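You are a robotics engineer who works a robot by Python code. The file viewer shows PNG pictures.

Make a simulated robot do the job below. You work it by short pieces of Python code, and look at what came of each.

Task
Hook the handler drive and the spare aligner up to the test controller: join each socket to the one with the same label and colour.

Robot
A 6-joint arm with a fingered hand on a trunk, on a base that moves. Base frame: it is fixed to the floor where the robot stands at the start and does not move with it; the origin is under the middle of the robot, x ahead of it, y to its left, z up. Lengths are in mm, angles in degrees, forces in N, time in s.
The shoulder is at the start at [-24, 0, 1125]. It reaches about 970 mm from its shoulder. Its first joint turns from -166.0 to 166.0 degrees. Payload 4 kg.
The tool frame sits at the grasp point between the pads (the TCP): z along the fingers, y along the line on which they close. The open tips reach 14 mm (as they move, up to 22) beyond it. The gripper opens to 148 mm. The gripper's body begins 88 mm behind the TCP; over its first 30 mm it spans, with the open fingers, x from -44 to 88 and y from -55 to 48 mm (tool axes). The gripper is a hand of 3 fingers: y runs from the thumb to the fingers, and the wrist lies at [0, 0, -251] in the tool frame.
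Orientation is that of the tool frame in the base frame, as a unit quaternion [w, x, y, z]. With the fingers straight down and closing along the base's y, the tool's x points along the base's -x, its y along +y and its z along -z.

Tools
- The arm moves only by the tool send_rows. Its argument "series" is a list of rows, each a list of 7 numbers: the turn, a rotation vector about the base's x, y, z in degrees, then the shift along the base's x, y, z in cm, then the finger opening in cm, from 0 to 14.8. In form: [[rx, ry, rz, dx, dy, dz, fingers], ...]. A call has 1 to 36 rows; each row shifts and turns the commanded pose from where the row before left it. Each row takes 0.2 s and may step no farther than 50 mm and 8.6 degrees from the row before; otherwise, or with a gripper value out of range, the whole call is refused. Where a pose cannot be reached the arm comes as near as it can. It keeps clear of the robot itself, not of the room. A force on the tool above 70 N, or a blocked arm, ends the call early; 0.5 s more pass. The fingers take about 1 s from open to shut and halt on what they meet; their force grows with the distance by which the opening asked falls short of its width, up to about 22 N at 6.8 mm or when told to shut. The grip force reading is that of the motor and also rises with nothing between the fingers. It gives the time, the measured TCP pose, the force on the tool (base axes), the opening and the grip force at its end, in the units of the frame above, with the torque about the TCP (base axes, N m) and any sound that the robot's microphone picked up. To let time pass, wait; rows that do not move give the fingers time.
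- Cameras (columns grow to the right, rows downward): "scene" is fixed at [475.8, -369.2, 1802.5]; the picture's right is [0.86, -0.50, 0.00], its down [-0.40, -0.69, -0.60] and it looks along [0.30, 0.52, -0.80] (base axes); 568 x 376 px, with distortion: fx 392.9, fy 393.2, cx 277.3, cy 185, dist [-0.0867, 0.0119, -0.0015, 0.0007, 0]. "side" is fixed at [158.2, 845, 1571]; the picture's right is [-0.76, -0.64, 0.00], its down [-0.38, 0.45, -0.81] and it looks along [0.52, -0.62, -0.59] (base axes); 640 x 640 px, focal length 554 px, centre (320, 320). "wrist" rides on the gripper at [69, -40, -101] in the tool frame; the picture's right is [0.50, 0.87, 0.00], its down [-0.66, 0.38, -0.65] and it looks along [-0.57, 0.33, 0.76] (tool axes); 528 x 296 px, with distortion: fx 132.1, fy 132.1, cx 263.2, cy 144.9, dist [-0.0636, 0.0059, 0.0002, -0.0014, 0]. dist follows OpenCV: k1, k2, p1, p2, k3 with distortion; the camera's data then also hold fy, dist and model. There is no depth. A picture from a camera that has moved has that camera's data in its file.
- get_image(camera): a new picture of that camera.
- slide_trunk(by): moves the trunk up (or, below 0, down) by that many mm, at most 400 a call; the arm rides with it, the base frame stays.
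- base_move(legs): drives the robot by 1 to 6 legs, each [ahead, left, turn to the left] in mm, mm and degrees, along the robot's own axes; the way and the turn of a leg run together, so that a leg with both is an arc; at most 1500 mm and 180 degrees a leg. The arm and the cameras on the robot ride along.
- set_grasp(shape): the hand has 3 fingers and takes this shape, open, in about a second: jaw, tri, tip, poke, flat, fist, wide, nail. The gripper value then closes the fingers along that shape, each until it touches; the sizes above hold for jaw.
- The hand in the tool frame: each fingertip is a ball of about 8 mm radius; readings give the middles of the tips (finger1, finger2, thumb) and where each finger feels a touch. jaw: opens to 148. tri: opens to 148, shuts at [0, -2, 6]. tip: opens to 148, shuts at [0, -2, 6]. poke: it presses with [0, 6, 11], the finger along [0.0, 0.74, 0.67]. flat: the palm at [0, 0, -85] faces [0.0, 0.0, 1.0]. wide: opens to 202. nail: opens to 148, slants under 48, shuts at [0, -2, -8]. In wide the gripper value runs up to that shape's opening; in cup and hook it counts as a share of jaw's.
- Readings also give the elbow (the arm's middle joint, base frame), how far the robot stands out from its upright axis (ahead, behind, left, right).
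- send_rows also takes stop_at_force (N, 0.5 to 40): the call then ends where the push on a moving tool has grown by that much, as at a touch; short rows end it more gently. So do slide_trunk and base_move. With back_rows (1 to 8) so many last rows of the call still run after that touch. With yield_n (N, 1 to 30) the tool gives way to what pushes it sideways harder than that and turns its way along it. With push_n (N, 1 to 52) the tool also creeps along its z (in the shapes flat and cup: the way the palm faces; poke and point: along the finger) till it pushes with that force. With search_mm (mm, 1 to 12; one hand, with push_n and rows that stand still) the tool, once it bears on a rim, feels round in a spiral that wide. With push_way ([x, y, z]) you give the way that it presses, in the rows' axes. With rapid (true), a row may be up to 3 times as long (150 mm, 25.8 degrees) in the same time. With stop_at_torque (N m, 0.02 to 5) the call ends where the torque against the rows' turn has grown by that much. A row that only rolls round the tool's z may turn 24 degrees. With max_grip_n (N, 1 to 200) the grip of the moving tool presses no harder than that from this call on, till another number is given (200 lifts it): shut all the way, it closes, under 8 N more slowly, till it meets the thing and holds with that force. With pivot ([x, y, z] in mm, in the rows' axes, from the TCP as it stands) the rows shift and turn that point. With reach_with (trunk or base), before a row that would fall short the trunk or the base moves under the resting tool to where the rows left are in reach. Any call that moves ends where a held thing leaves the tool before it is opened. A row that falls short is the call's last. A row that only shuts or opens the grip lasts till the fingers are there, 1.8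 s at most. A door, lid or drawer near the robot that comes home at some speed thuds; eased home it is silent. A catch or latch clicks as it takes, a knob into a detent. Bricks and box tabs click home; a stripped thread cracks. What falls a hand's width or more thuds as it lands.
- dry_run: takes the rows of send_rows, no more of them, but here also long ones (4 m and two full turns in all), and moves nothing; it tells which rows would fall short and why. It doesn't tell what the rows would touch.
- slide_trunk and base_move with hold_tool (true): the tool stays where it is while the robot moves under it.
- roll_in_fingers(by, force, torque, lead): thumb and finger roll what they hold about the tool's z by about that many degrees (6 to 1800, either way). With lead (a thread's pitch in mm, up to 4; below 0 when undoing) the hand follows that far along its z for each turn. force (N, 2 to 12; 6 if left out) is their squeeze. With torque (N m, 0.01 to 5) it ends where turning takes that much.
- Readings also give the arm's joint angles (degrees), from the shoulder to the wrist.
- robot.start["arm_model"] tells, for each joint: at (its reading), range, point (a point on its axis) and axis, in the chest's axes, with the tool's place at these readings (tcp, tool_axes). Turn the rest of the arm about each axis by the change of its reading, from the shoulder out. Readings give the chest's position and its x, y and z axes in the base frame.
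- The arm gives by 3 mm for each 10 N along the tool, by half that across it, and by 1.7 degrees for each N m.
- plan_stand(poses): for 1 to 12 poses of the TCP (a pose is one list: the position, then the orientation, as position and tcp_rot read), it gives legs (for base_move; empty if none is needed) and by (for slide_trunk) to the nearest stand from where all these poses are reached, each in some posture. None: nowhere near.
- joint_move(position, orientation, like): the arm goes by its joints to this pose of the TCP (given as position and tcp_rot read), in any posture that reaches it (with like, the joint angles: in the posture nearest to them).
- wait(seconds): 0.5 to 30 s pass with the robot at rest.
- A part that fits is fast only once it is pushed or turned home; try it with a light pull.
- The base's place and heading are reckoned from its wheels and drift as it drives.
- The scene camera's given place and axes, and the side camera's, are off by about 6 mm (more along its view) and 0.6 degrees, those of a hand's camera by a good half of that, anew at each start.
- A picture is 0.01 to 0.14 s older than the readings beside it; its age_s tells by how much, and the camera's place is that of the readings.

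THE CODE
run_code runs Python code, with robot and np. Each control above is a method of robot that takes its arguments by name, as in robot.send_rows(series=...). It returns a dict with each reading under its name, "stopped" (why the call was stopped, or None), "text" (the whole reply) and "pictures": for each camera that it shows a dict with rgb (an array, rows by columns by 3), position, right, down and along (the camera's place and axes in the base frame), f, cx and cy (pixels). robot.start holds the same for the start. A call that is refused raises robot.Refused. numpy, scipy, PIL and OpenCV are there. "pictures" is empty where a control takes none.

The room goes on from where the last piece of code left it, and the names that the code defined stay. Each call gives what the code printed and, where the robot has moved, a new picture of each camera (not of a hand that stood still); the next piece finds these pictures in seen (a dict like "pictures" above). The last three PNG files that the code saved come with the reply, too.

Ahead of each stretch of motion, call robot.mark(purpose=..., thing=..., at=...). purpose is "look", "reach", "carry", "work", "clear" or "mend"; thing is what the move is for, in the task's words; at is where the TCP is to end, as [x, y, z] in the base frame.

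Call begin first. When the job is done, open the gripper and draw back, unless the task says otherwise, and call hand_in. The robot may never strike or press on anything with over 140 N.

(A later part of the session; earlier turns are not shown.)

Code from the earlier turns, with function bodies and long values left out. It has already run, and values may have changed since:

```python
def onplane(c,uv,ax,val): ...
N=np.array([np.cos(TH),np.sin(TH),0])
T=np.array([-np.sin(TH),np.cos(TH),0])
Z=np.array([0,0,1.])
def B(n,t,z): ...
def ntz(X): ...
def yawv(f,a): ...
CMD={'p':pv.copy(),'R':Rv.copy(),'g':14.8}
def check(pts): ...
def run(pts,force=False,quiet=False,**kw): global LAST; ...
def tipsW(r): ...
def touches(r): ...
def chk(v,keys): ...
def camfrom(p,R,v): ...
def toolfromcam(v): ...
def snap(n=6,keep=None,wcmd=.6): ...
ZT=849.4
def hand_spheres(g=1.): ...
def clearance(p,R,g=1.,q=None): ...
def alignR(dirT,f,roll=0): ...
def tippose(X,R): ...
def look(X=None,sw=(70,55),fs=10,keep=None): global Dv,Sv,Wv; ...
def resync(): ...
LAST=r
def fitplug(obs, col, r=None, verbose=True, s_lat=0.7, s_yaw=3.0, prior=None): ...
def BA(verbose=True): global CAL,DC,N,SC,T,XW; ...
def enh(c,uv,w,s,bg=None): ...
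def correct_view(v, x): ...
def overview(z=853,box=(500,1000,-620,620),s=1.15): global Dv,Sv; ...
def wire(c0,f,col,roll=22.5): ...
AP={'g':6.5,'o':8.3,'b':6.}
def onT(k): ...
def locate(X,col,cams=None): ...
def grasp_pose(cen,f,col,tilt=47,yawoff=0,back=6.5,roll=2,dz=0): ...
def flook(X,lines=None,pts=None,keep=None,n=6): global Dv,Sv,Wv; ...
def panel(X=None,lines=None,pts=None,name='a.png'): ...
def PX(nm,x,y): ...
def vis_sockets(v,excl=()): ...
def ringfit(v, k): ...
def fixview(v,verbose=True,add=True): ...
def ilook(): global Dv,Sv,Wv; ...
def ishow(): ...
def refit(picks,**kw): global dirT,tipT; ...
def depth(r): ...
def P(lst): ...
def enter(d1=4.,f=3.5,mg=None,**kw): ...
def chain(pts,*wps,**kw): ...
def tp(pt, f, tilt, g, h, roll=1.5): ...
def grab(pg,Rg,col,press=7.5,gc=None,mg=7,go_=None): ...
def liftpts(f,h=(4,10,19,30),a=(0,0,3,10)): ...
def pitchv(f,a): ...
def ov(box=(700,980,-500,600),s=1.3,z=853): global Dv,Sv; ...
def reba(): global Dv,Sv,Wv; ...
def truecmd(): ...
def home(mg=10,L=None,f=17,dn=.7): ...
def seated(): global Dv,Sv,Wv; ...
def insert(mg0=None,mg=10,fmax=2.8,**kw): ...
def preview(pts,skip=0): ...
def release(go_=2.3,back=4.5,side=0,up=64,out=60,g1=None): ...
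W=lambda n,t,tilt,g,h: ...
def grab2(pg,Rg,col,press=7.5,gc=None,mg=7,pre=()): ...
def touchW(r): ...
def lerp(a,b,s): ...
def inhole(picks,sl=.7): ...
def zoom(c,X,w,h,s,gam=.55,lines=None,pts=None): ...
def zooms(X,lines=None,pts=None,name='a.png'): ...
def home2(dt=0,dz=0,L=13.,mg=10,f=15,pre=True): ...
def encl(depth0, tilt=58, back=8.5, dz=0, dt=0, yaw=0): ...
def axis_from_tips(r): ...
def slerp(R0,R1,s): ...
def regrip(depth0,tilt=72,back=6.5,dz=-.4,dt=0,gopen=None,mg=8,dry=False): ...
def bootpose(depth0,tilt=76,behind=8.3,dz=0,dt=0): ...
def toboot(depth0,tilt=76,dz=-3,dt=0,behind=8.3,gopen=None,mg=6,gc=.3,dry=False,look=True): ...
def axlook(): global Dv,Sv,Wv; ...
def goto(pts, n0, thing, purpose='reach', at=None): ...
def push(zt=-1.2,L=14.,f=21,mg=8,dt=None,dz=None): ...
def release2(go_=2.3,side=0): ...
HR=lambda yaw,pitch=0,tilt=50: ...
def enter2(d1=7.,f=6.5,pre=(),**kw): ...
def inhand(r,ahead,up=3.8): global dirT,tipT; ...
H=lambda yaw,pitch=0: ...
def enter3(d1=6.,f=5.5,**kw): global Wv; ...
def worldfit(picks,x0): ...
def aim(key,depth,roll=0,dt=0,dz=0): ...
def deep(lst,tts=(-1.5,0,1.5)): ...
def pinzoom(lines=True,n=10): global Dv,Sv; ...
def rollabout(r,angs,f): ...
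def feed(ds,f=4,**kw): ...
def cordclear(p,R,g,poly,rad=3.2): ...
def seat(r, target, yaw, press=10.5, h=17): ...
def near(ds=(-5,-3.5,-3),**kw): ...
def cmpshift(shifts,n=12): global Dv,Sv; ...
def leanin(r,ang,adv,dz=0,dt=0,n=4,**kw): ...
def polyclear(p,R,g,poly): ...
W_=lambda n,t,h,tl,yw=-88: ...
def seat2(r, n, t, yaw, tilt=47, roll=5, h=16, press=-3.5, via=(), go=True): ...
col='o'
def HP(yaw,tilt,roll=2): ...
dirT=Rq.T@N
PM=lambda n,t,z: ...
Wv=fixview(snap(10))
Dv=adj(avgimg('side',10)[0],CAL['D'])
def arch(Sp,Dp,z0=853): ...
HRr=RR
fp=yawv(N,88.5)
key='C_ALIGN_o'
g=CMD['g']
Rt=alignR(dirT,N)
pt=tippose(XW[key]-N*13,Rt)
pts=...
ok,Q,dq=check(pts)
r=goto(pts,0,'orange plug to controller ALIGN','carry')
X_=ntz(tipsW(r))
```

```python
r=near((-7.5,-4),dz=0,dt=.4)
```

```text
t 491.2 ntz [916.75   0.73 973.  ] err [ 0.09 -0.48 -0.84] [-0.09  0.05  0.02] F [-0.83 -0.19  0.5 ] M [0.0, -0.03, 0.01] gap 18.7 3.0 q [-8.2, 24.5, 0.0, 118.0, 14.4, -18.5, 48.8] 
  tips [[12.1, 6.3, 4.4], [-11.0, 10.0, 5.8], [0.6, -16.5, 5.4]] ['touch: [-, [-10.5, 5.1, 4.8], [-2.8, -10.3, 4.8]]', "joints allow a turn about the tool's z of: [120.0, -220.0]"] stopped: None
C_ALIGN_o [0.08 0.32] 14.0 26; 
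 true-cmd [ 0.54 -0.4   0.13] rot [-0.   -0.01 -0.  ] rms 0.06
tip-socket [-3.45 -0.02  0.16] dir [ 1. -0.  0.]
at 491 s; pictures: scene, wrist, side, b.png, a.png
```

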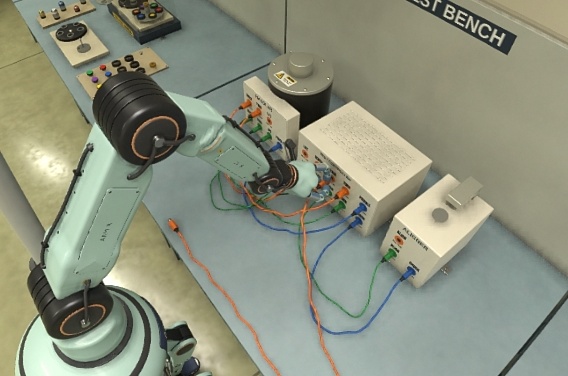

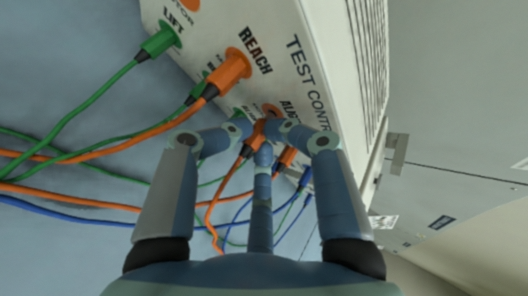

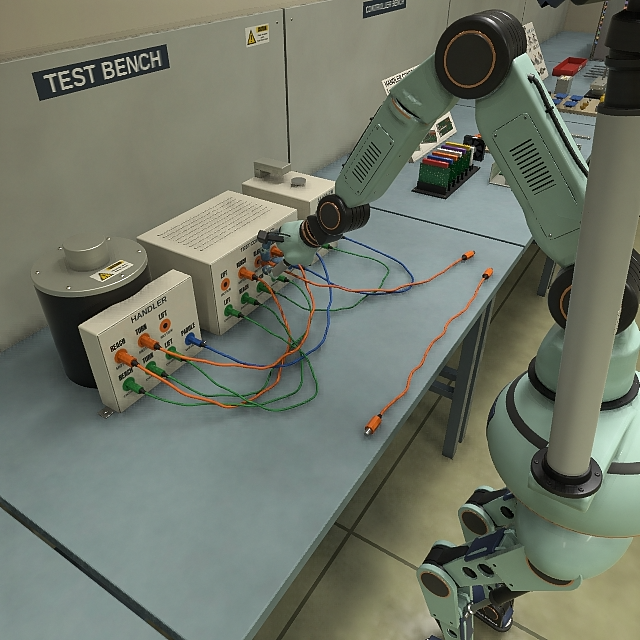

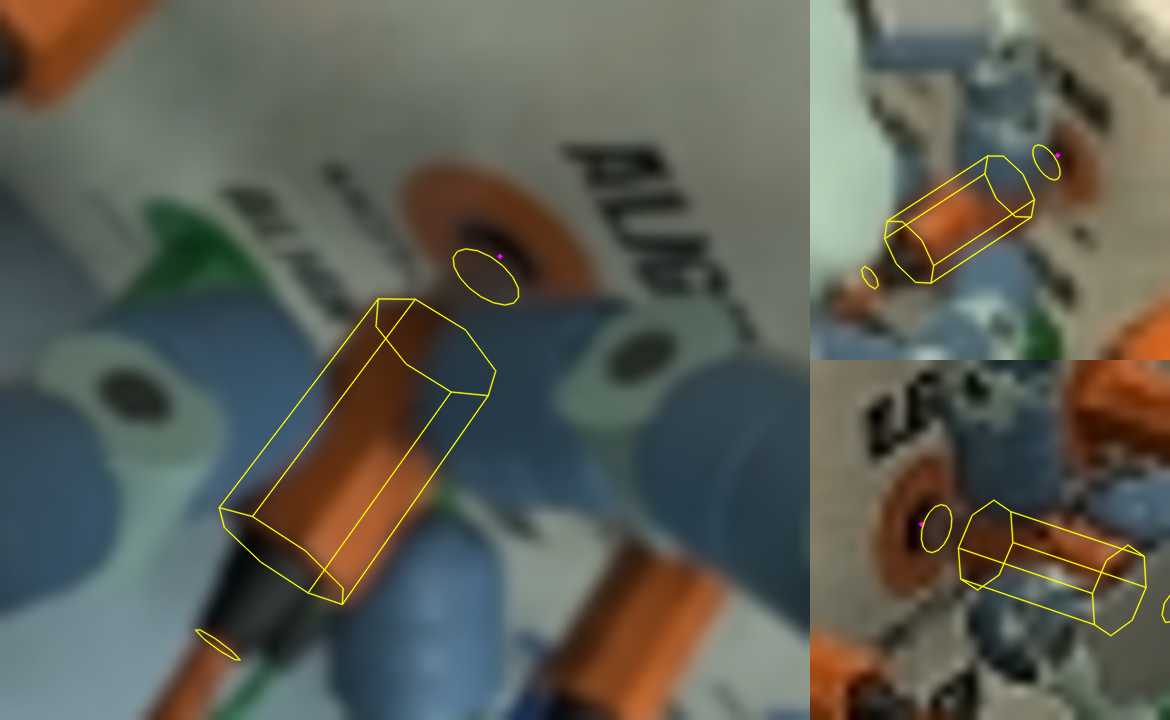

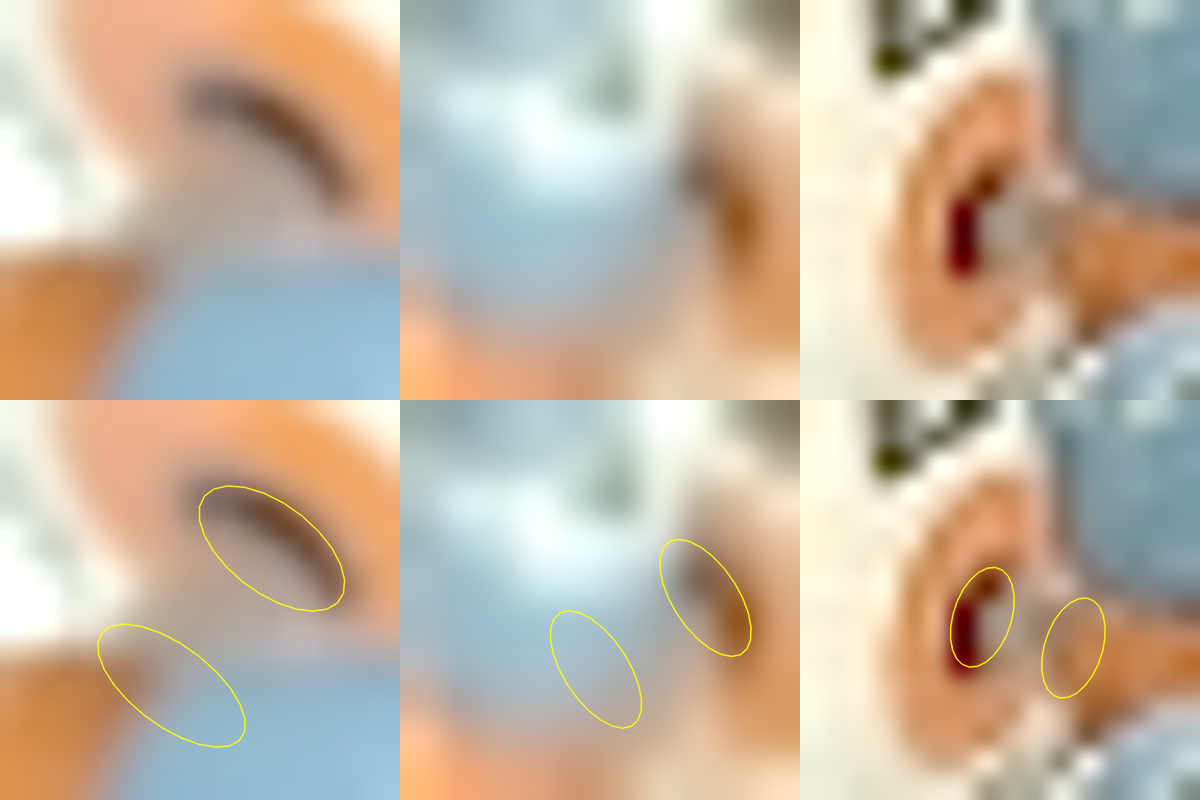

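```python
r=feed((-2.4,-.8,.8,2.4,4,5.4,6.8,7.8,7.8),f=6,dz=-.8)
print(ntz(Wv['p']+np.array(LAST['fingertips'])@Wv['R'].T-XW[key]))
```

```text
t 493.2 ntz [927.02   1.39 974.7 ] err [-1.43  0.58  1.66] [-0.19  0.02 -0.03] F [-4.64 -0.8   3.  ] M [0.05, -0.05, 0.05] gap 18.1 7.2 q [-8.2, 25.5, 0.0, 116.1, 15.1, -17.6, 48.1] 
  tips [[10.1, 5.9, 4.0], [-12.3, 9.9, 4.8], [0.1, -14.9, 4.5]] ['touch: [[8.3, 5.9, 13.4], [-10.0, 4.9, 5.2], [-1.5, -9.7, 4.5]]', "joints allow a turn about the tool's z of: [120.0, -220.0]"] stopped: None

 true-cmd [-0.44 -0.72  0.31] rot [0. 0. 0.] rms None
hand says [ 7.38 -0.7  -0.45]
[[-13.55  -0.73  17.32]
 [-25.61 -14.57   3.85]
 [-24.96  13.13   2.81]]
at 493 s; pictures: scene, wrist, side, a.png
```

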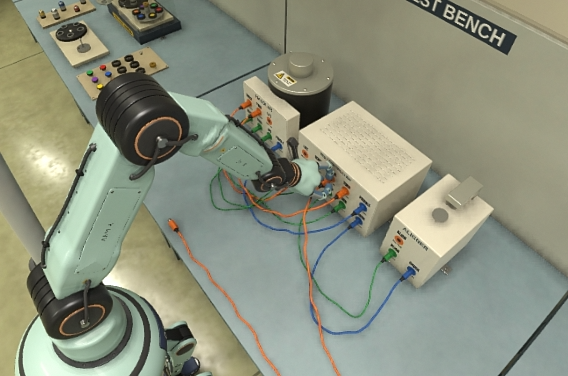

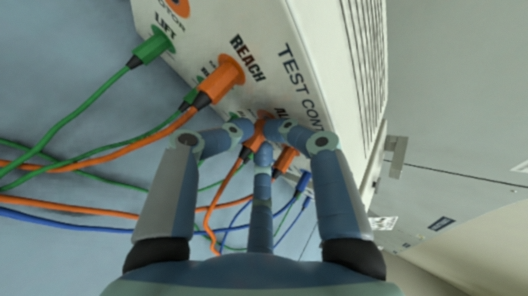

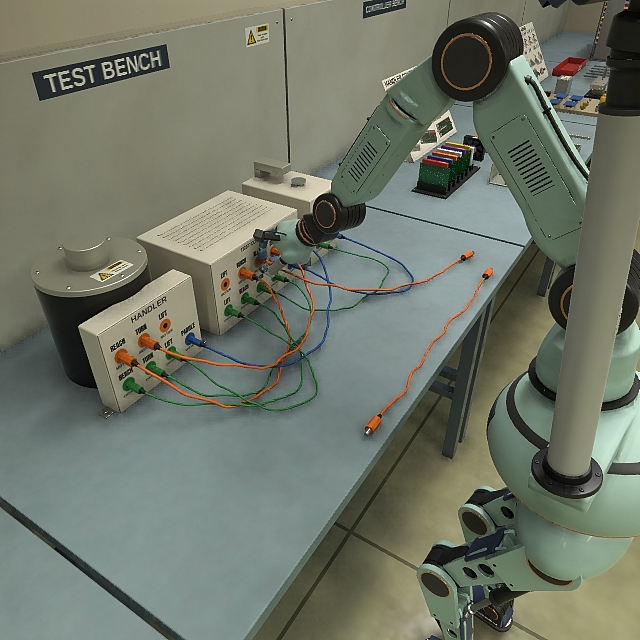

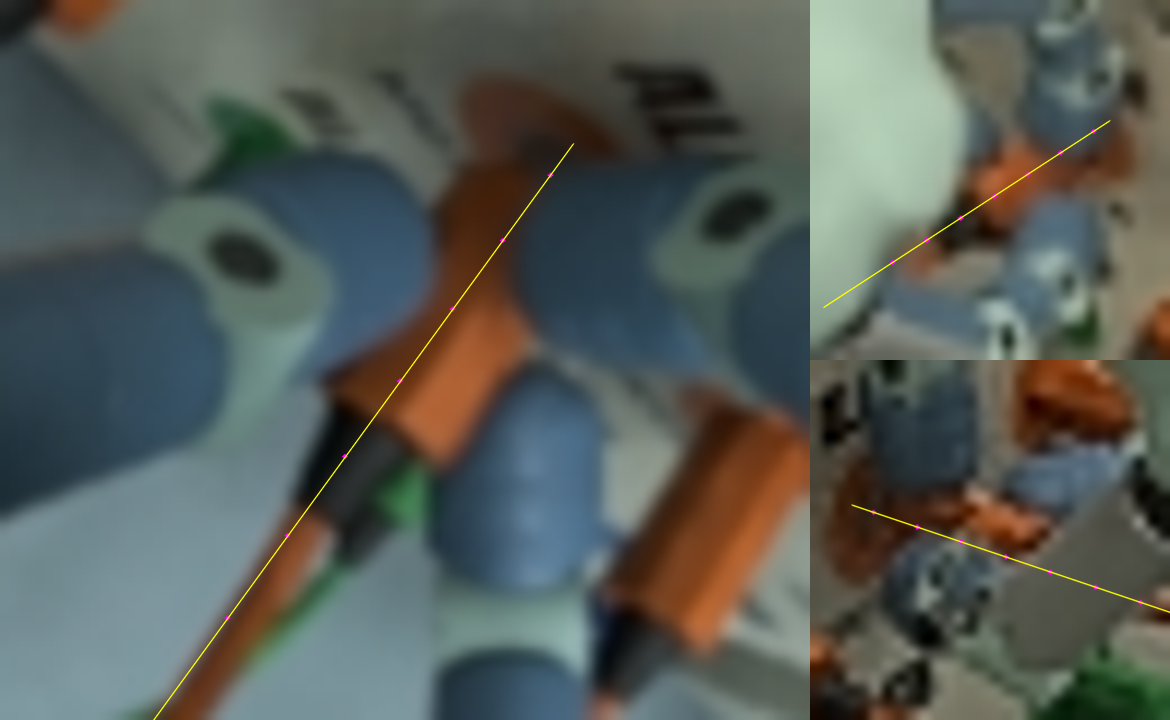

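```python
deep([('W',52.7,313,517,.3),('W',41.2,378,430,.5),('S',52.7,937,243,.5)],tts=(-4,-3,-1.5,0))
r=toboot(5.2,tilt=76,dz=-2.3,dt=-1.2,behind=9,mg=5.5,gc=.5)
```

```text
rear t -4 depth 6.1 rear z -3.9 [ 0.5  0.4 -0.6 -0.1  2.1  1.9]
rear t -3 depth 6.0 rear z -2.5 [ 0.3  0.4 -0.6 -0.3  1.6  0.9]
rear t -1.5 depth 5.7 rear z -0.3 [-0.   0.3 -0.5 -0.5  0.7 -0.8]
rear t 0 depth 5.4 rear z 1.8 [-0.3  0.3 -0.5 -0.8 -0.1 -2.4]
shift [-24.06  -1.3  -11.44]
True 13.399021213060013 [ -6.  38. 129.  -2. -70.  59.] ((27.5, 'C', 5), (86.6, 11))
t 496.6 ntz [904.05  -1.42 961.8 ] err [ 0.1  -0.21 -0.12] [-0.04 -0.01  0.02] F [-0.69  0.09  2.4 ] M [0.03, -0.07, 0.01] gap 12.4 5.7 q [-5.7, 37.5, 0.0, 129.0, -1.3, -70.1, 59.3] 
  tips [[11.8, 6.7, 6.6], [-9.6, 5.4, 4.9], [-0.5, -10.4, 4.5]] ['mean force: [0.14, -0.22, 2.38]', 'touch: [[8.1, 5.1, 9.7], [-4.9, 2.2, 5.2], [-0.7, -5.1, 5.4]]', "joints allow a turn about the tool's z of: [110.0, -230.0]"] stopped: None
[[915.8, -1.8, 968.7], [908.3, -5.8, 957.5], [908.5, 2.6, 957.4]]

 true-cmd [-0.61 -0.98 -0.86] rot [-0.03 -0.03 -0.01] rms 0.34
tips [[-39.3, -2.1, 10.6], [-45.6, -11.7, -7.6], [-46.0, 6.6, -7.6]] circumcentre t,z [-2.6 -0.8] radius 11.4
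at 497 s; pictures: scene, wrist, side, a.png
```

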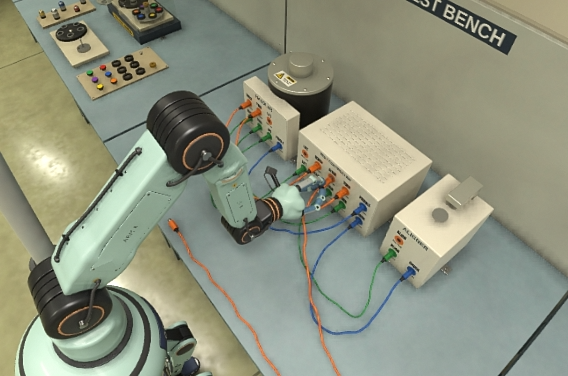

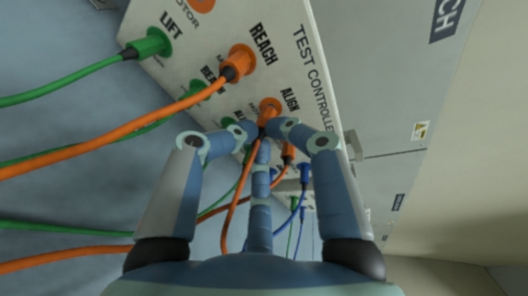

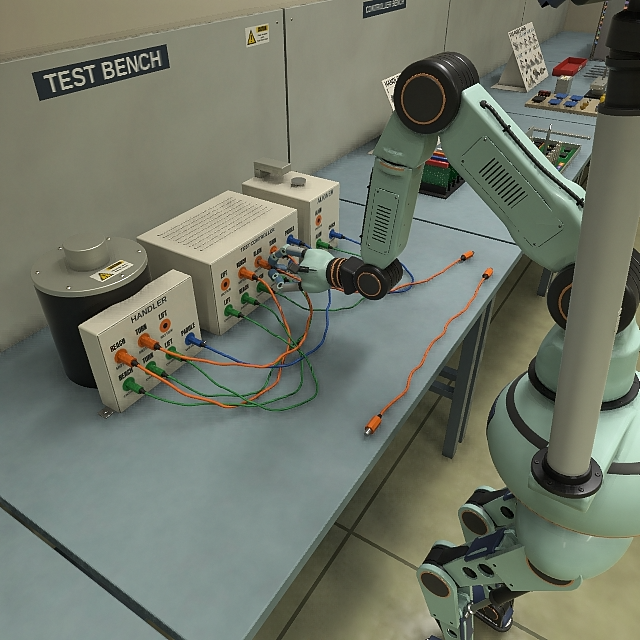

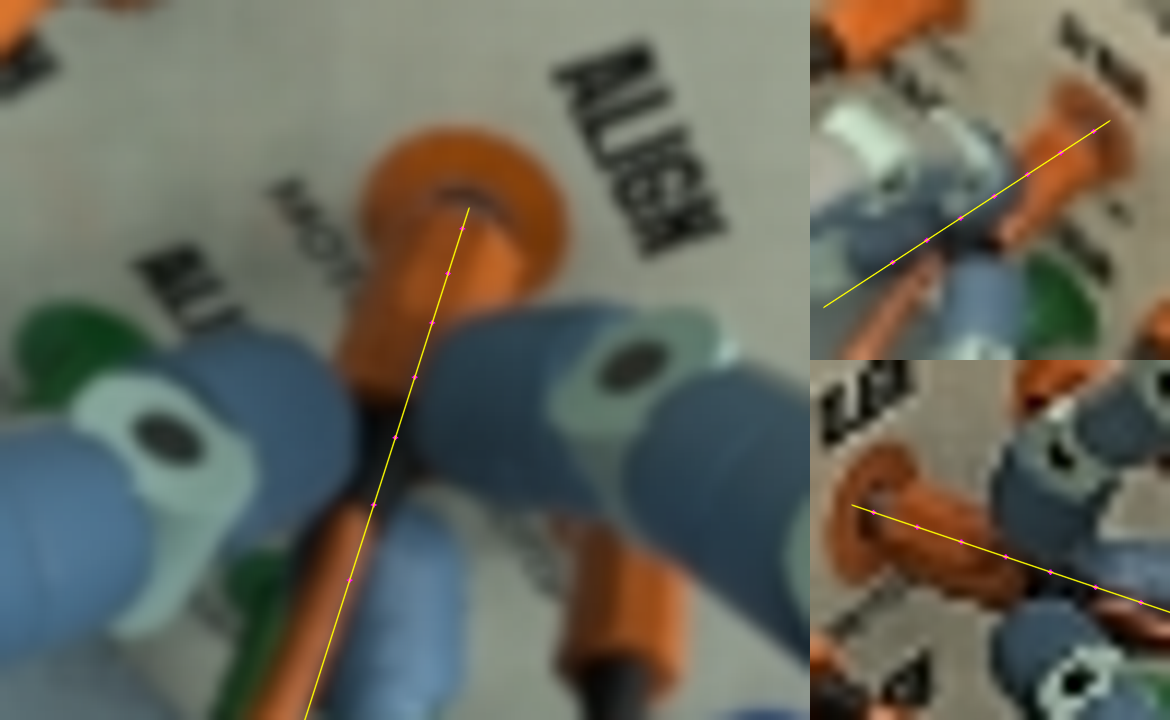

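```python
deep([('W',52.7,350,510,.3),('S',52.7,932,256,.4),('D',52.7,1095,603,.5)],tts=(-4,-3,-1.5,0))
r=push(dt=2.4,dz=5.2,L=17,f=25)
```

```text
rear t -4 depth 6.9 rear z -6.5 [ 0.3  1.5  4.2  0.7 -1.  -0.2]
rear t -3 depth 6.0 rear z -5.6 [ 0.1  1.1  2.9  0.1 -0.8 -0.2]
rear t -1.5 depth 4.5 rear z -4.2 [-0.1  0.5  0.8 -0.9 -0.4 -0.3]
rear t 0 depth 2.9 rear z -2.9 [-0.4 -0.1 -1.3 -1.8 -0.  -0.4]
correct 2.4 5.2
t 498.9 ntz [912.15   1.04 969.6 ] err [-8.81 -0.15  2.48] [-0.08  0.03 -0.14] F [-20.    -0.98   5.9 ] M [0.04, -0.08, -0.04] gap 11.2 8.2 q [-6.2, 36.9, 0.0, 127.5, -0.7, -67.9, 59.2] 
  tips [[7.7, 4.9, 3.8], [-10.3, 4.5, 5.1], [-0.5, -10.4, 4.5]] ['touch: [[6.3, 4.2, 9.7], [-6.4, 2.8, 7.9], [-1.1, -5.2, 6.0]]', "joints allow a turn about the tool's z of: [110.0, -230.0]", 'heard: snap'] stopped: None
depth [-6.7   2.45 11.99] tips [[-34.3, 0.7, 15.5], [-36.9, -8.0, -0.2], [-37.2, 9.8, 1.0]]

 true-cmd [-3.49 -0.29  0.45] rot [0. 0. 0.] rms None
tips [[-29.0, 0.5, 13.4], [-31.5, -8.1, -2.2], [-31.8, 9.7, -1.0]] circumcentre t,z [0.4 3.3] radius 10.2
SNAP 17
at 499 s; pictures: scene, wrist, side, a.png
```

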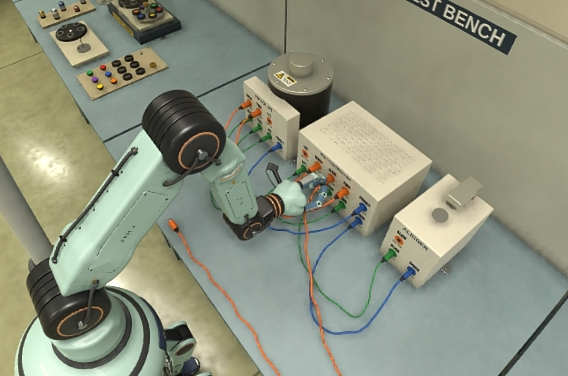

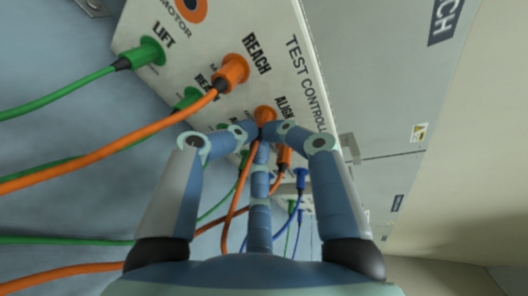

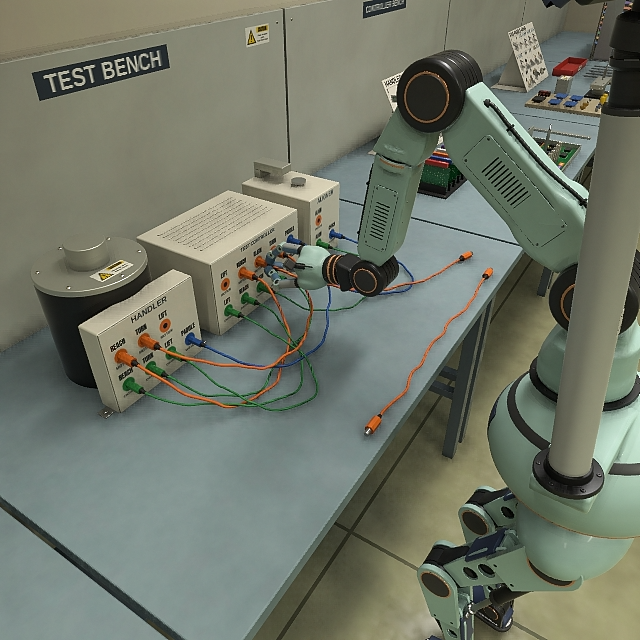

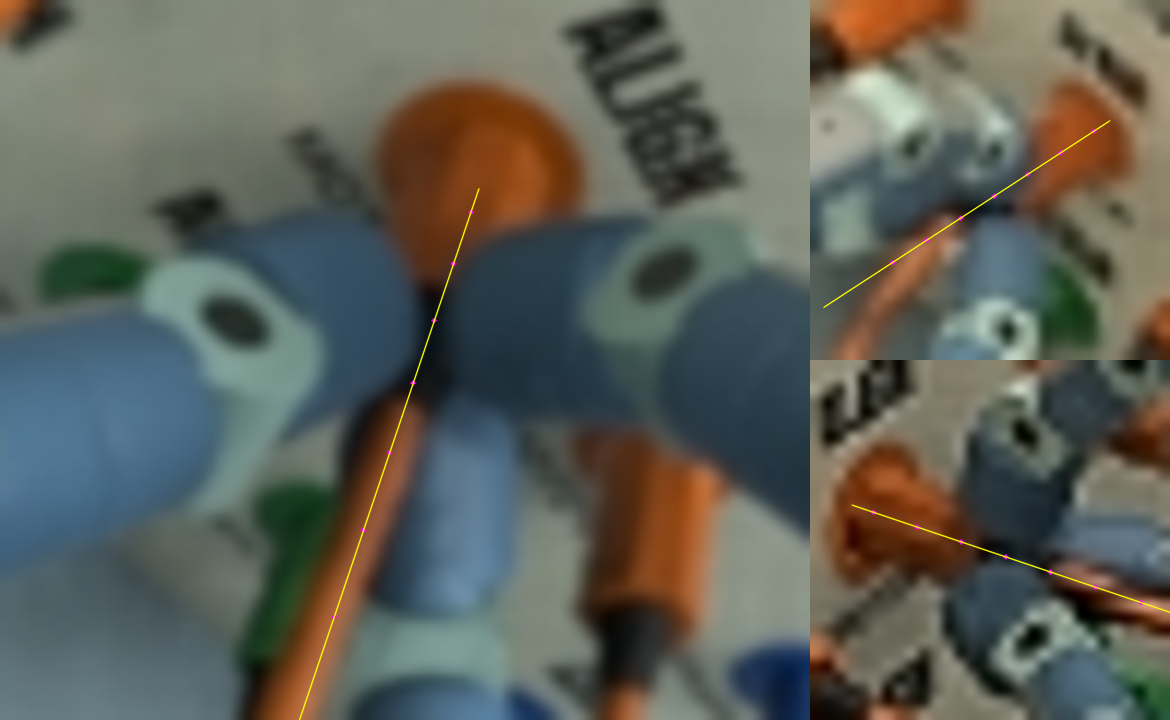

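```python
ov((500,980,-620,120),s=1.4)
cen=locate(B(627,-455,857),'o',cams=(Dv,)); fp=yawv(N,-98); panel(cen,lines=wire(cen,fp,'o'),name='b.png')
```

```text
[ 631.73 -458.8   858.  ]
at 499 s; pictures: c.png, b.png
```

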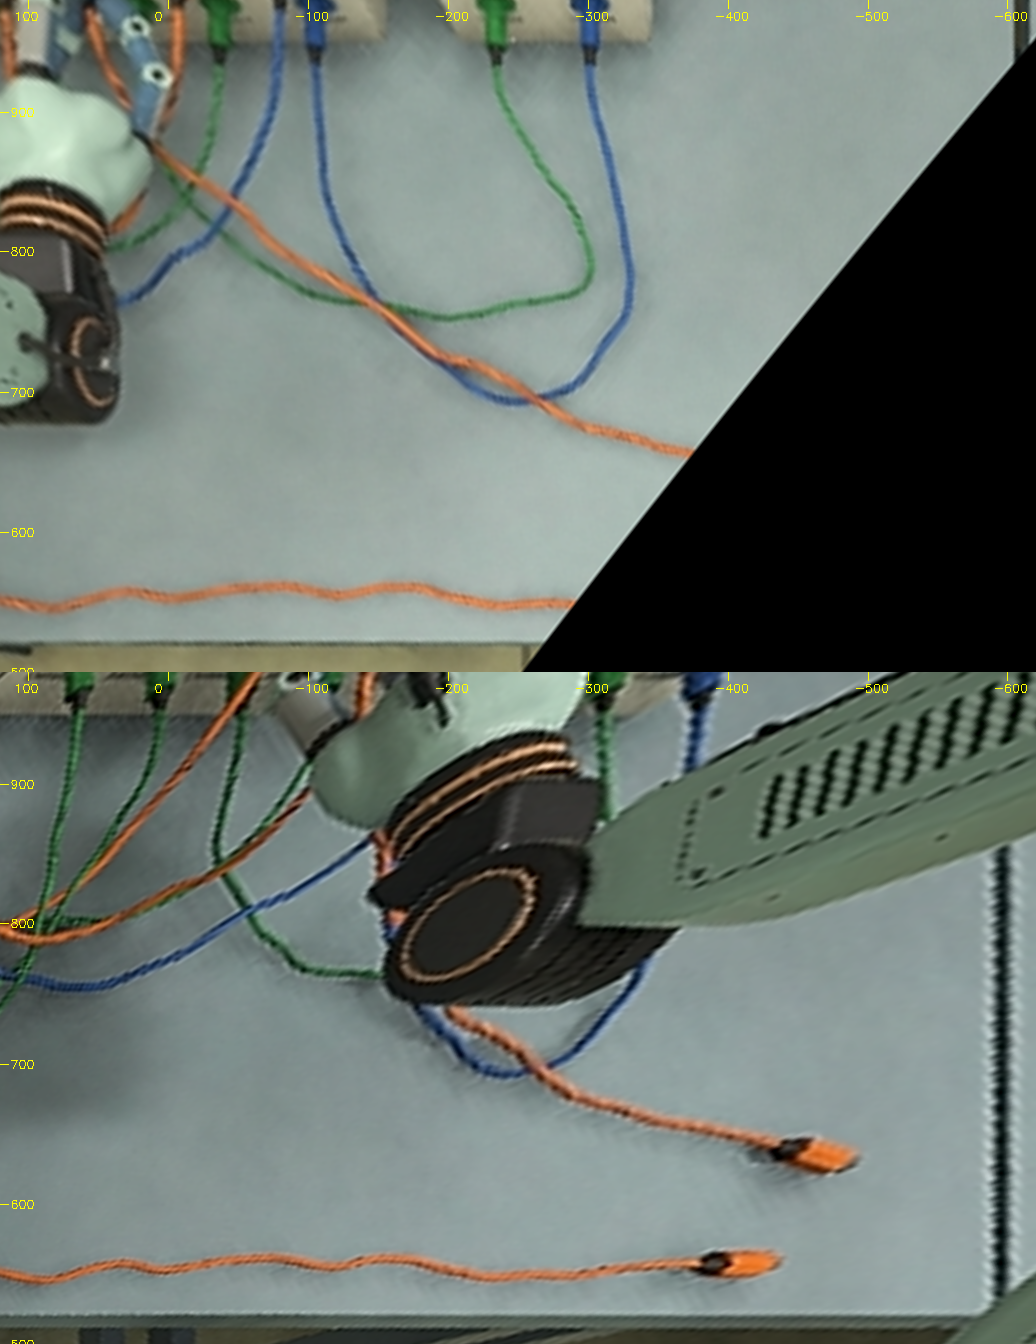

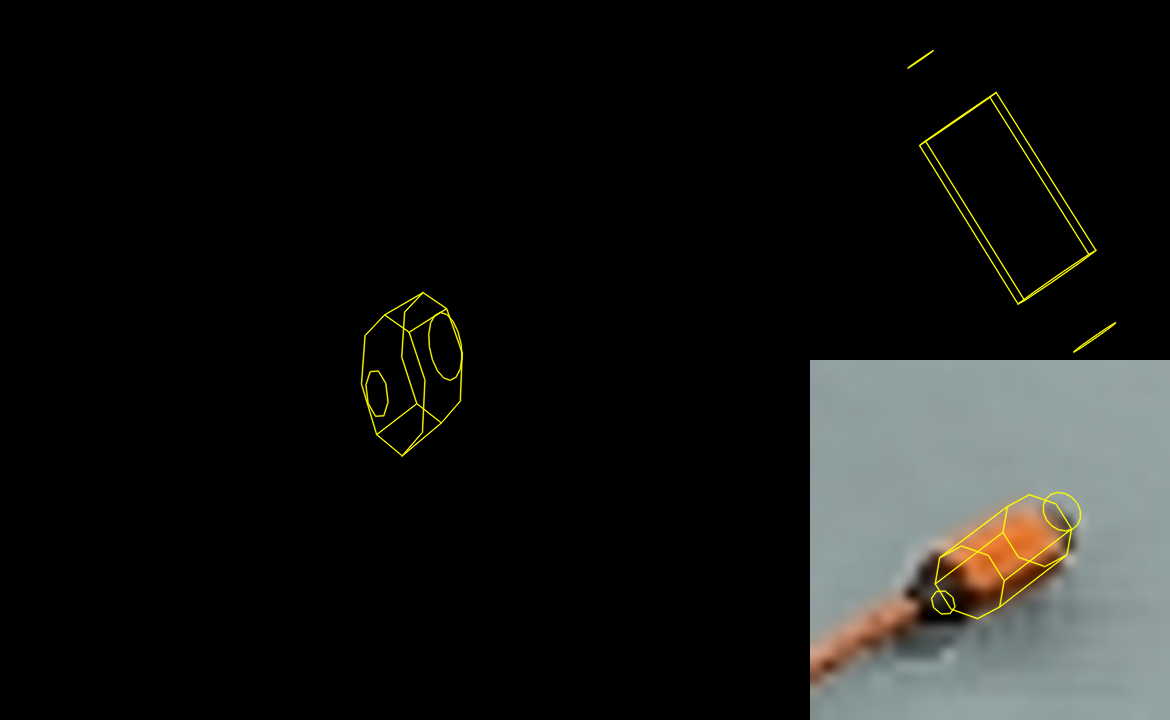

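```python
pk=P([('D',52.7,915,604,.3),('D',41.2,950,587,.3),('D',11.2,1043,538,.3)])
Xs=[onplane(Dv,k_[2],2,ZT+7.8) for k_ in pk]; print(ntz(np.array(Xs)))
d_=Xs[2]-Xs[0]; yaw=np.degrees(np.arctan2(d_@T,d_@N)); print(yaw,np.linalg.norm(d_))
fp=yawv(N,yaw); cen=(Xs[0]+fp*26.5+Xs[2]-fp*15)/2; cen[2]=ZT+AP['o']; print(ntz(cen)); panel(cen,lines=wire(cen,fp,'o'),name='b.png')
pg,Rg=grasp_pose(cen,fp,'o',tilt=46,back=6,roll=4.5)
pts=release2(2.3); n0=len(pts)
pts=chain(pts,(B(860,-60,1035),HR(-14,0,66),2.6),(B(785,-240,1020),HR(-55,0,56),2.6),(B(680,-400,950),HR(-92,0,49),2.6),(pg+Z*40-fp*6,Rg,2.6),(pg+Z*19,Rg,2.6),step=42,astep=7.5); preview(pts)
ok,Q,dq=check(pts); print(Q.round(0))
```

```text
[[ 640.13 -428.57  857.2 ]
 [ 636.48 -439.62  857.2 ]
 [ 627.23 -471.05  857.2 ]]
-106.88908655585782 44.392459076967704
[ 632.01 -455.31  857.2 ]
rows 24 ok True dq 8 qmin [ -6.  16. 110.  -1. -68.  25.] qmax [ 29.  39. 136.  95. -38.  59.] box (20.4, 'C', 5) end ((214.9, 'A', 4), (17.7, 9)) table (17.7, 9)
[[ -6.  37. 127.  -1. -68.  59.]
 [ -6.  37. 128.  -1. -68.  59.]
 [ -6.  36. 129.  -1. -68.  59.]
 [ -6.  33. 130.  -1. -67.  59.]
 [ -6.  29. 134.  -1. -65.  59.]
 [ -6.  27. 134.   1. -63.  59.]
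 [ -6.  23. 135.   6. -57.  59.]
 [ -5.  19. 135.  12. -49.  56.]
 [ -4.  17. 136.  19. -46.  54.]
 [ -3.  16. 136.  26. -44.  51.]
 [ -2.  16. 135.  33. -43.  49.]
 [ -0.  16. 134.  41. -41.  45.]
 [  2.  16. 132.  49. -40.  41.]
 [  4.  16. 130.  57. -39.  36.]
 [  6.  18. 128.  64. -39.  33.]
 [  9.  19. 127.  68. -39.  32.]
 [ 12.  21. 125.  73. -39.  31.]
 [ 15.  24. 123.  78. -39.  30.]
 [ 18.  26. 120.  83. -39.  27.]
 [ 21.  29. 117.  89. -39.  25.]
 [ 24.  32. 114.  92. -39.  25.]
 [ 27.  34. 112.  95. -39.  27.]
 [ 29.  37. 110.  95. -38.  29.]
 [ 29.  39. 110.  94. -38.  31.]]
at 499 s; pictures: b.png
```

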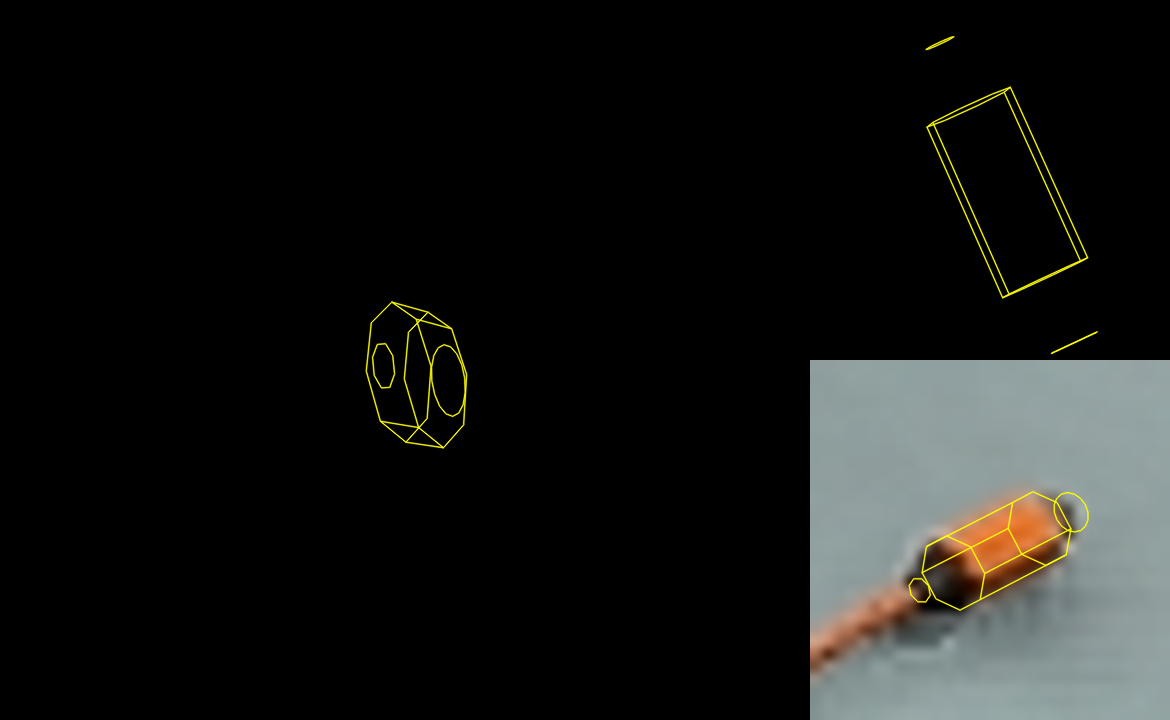

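```python
run(pts[:n0+1],quiet=True); r=goto(pts[n0+1:],0,'free plug of the orange ALIGN lead',at=pg)
flook(cen,lines=wire(cen,fp,col))
```

```text
t 504.5 ntz [ 632.44 -449.31  890.6 ] err [-0.17  1.32  0.62] [ 0.01  0.09 -0.04] F [ 0.15  0.38 -0.2 ] M [0.05, 0.01, 0.02] gap 24.8 0.1 q [29.2, 38.5, 0.0, 110.5, 93.6, -38.0, 31.0] 
  tips [[18.2, 10.5, 6.1], [-18.3, 10.2, 5.0], [0.3, -20.6, 6.3]] ["joints allow a turn about the tool's z of: [140.0, -200.0]"] stopped: None
at 505 s; pictures: scene, wrist, side, a.png
```

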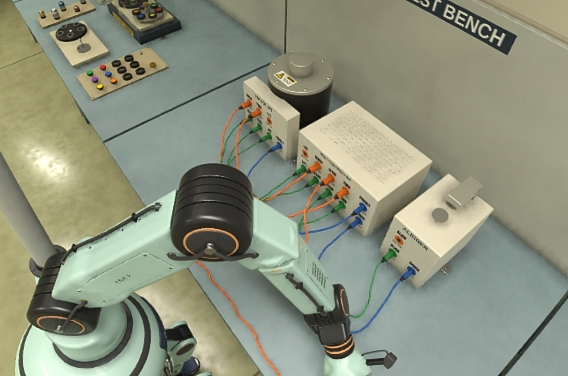

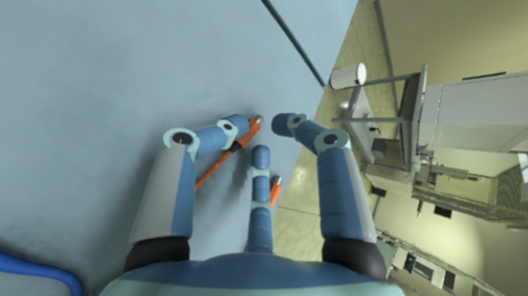

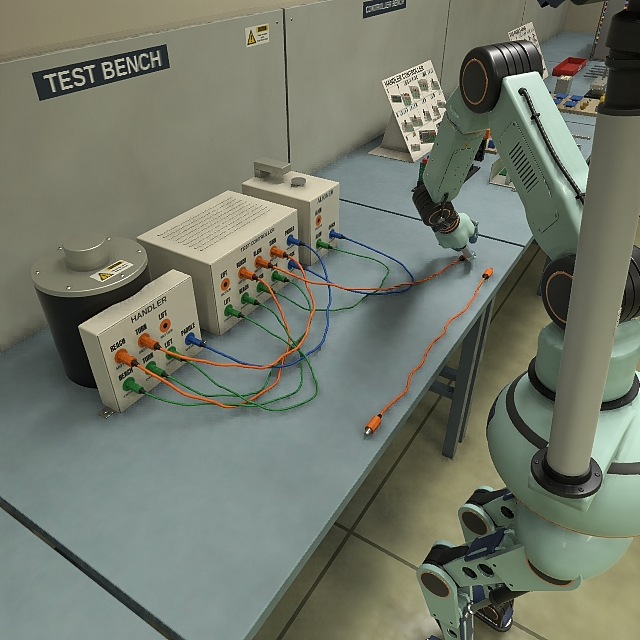

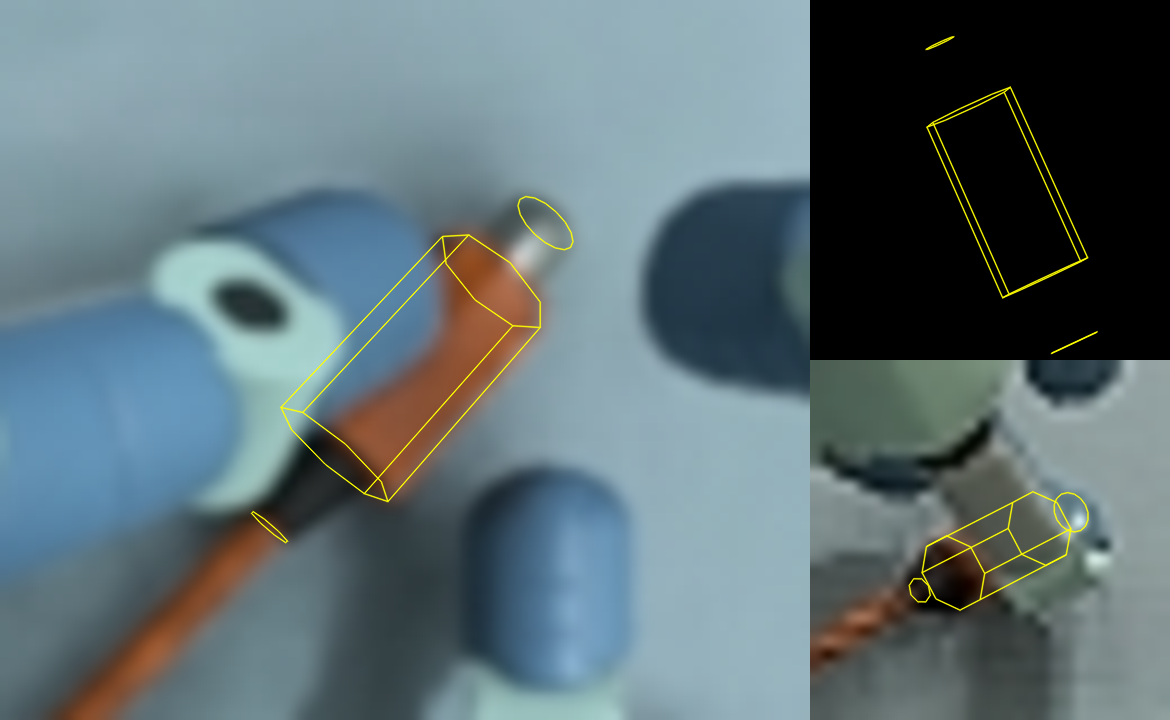

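```python
cen=cen+fp*.4+np.cross(fp,Z)*.3
pg,Rg=grasp_pose(cen,fp,'o',tilt=46,back=6,roll=4.5)
r=grab(pg,Rg,col,press=9); X_=ntz(tipsW(r)); print('top-pinch',X_[0,2]-X_[1:,2].mean()); flook(cen,lines=wire(cen,fp,col))
key='A_ALIGN_o'; inhand(r,32.5,up=2.6); g=CMD['g']
Rt=alignR(dirT,N); pt=tippose(XW[key]-N*14,Rt)
pts=liftpts(fp,h=(6,14,25),a=(0,0,0))
pts=chain(pts,(B(645,-440,945),HRr(-95,47),g),(B(700,-400,1015),HRr(-62,48),g),(B(790,-320,1030),HRr(-26,48),g),(B(860,-258,1000),HRr(-5,47),g),(pt-N*16+Z*7,Rt,g),(pt,Rt,g),step=28,astep=6.5)
preview(pts); ok,Q,dq=check(pts); print(Q.round(0))
```

```text
t 506.4 ntz [ 633.35 -450.04  867.2 ] err [1.14 0.89 5.22] [-0.41 -0.13  0.2 ] F [ 2.66  0.25 13.2 ] M [-0.14, -0.03, -0.02] gap 18.5 7.3 q [29.1, 41.8, 0.0, 109.6, 90.1, -38.3, 35.5] 
  tips [[11.0, 7.7, 4.7], [-13.3, 10.2, 3.4], [-0.1, -15.0, 4.8]] ['touch: [[7.3, 9.0, 13.4], [-10.0, 5.2, 5.1], [-4.3, -11.4, 8.5]]', "joints allow a turn about the tool's z of: [130.0, -200.0]"] stopped: None
tips [ 628.11 -461.65  873.52  619.68 -443.89  858.96  646.9  -452.25  859.49] pinch dist 28.5
top-pinch 14.29985840017207
rows 26 ok True dq 16 qmin [ 23.  15. 105. -78. -38.  27.] qmax [ 32.  42. 125.  93. -15. 117.] box (18.8, 'A', 6) end ((18.8, 'A', 6), (103.9, 9)) table (-1.5, 9)
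[[ 29.  42. 109.  91. -38.  35.]
 [ 29.  41. 110.  92. -38.  33.]
 [ 29.  39. 110.  93. -38.  31.]
 [ 29.  38. 111.  92. -37.  31.]
 [ 29.  35. 113.  90. -36.  29.]
 [ 29.  31. 116.  87. -35.  27.]
 [ 29.  28. 118.  82. -32.  27.]
 [ 30.  26. 120.  76. -30.  28.]
 [ 30.  23. 122.  70. -27.  29.]
 [ 31.  21. 123.  62. -24.  31.]
 [ 31.  19. 124.  54. -22.  34.]
 [ 32.  17. 125.  44. -19.  39.]
 [ 32.  16. 125.  32. -17.  47.]
 [ 32.  16. 125.  18. -16.  56.]
 [ 32.  16. 125.   3. -15.  67.]
 [ 32.  15. 125. -13. -15.  79.]
 [ 32.  16. 124. -28. -16.  90.]
 [ 32.  16. 123. -42. -17. 100.]
 [ 31.  17. 121. -53. -19. 107.]
 [ 30.  19. 119. -59. -21. 110.]
 [ 29.  21. 117. -66. -23. 113.]
 [ 28.  23. 115. -71. -25. 116.]
 [ 27.  25. 112. -75. -26. 117.]
 [ 25.  27. 109. -77. -25. 116.]
 [ 24.  30. 106. -78. -24. 116.]
 [ 23.  31. 105. -78. -24. 117.]]
at 506 s; pictures: scene, wrist, side, a.png
```

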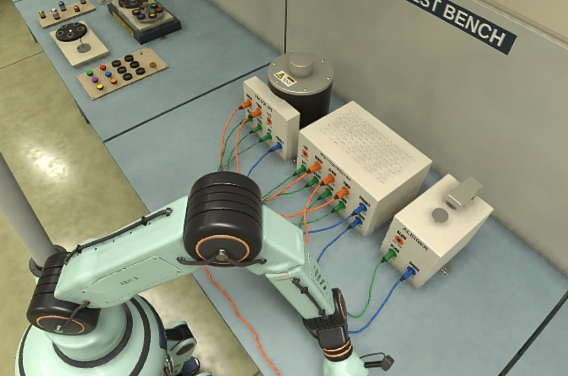

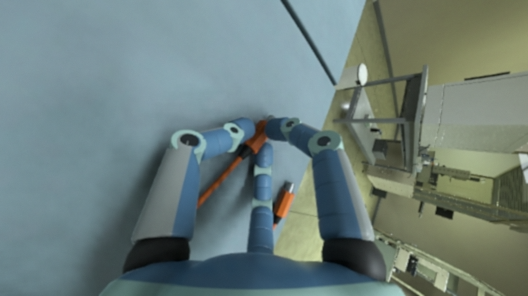

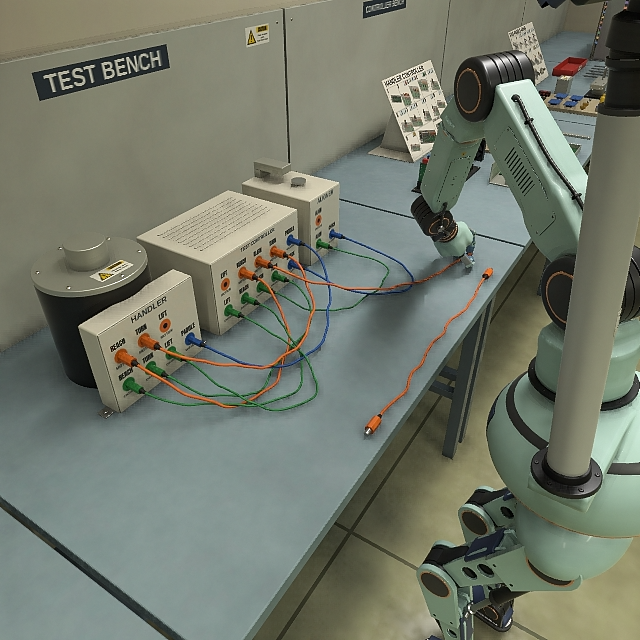

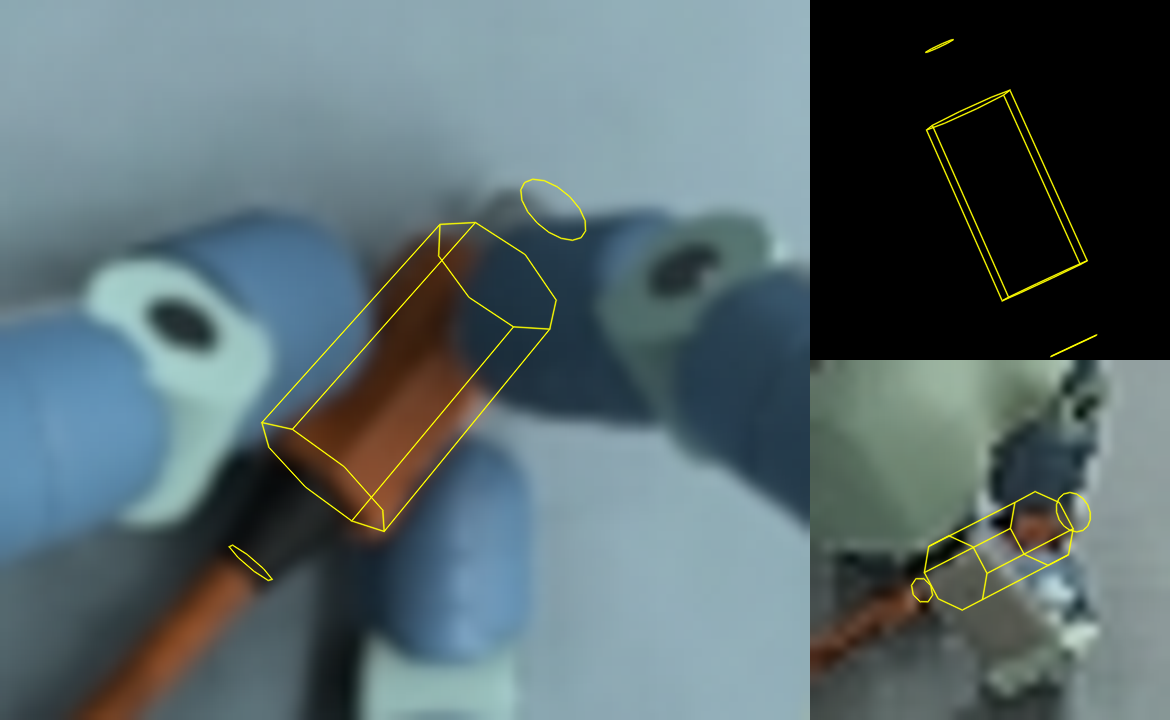

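```python
r=goto(pts,0,'orange plug to aligner ALIGN','carry'); X_=ntz(tipsW(r)); print('top-pinch',X_[0,2]-X_[1:,2].mean()); ilook()
```

```text
t 512.1 ntz [ 908.79 -241.12  973.3 ] err [1.11 0.16 0.77] [ 0.1   0.32 -0.15] F [-0.51 -0.03  0.5 ] M [-0.01, -0.03, -0.03] gap 17.1 3.2 q [23.0, 30.7, 0.0, 104.8, -79.0, -23.7, 118.3] 
  tips [[8.9, 6.6, 4.5], [-12.9, 10.0, 5.1], [0.1, -15.7, 5.7]] ['touch: [[7.0, 6.3, 12.0], [-11.0, 5.1, 5.1], [-3.0, -10.5, 5.7]]', "joints allow a turn about the tool's z of: [50.0, -290.0]"] stopped: None
top-pinch 13.492016520991228
A_ALIGN_o [-0.92  0.14] 13.9 33; 
 true-cmd [ 0.33  0.14 -0.42] rot [ 0.02 -0.02 -0.01] rms 0.23
tip-socket [-13.69   0.18  -0.49] dir [ 1.  0. -0.]
at 512 s; pictures: scene, wrist, side, a.png, b.png
```

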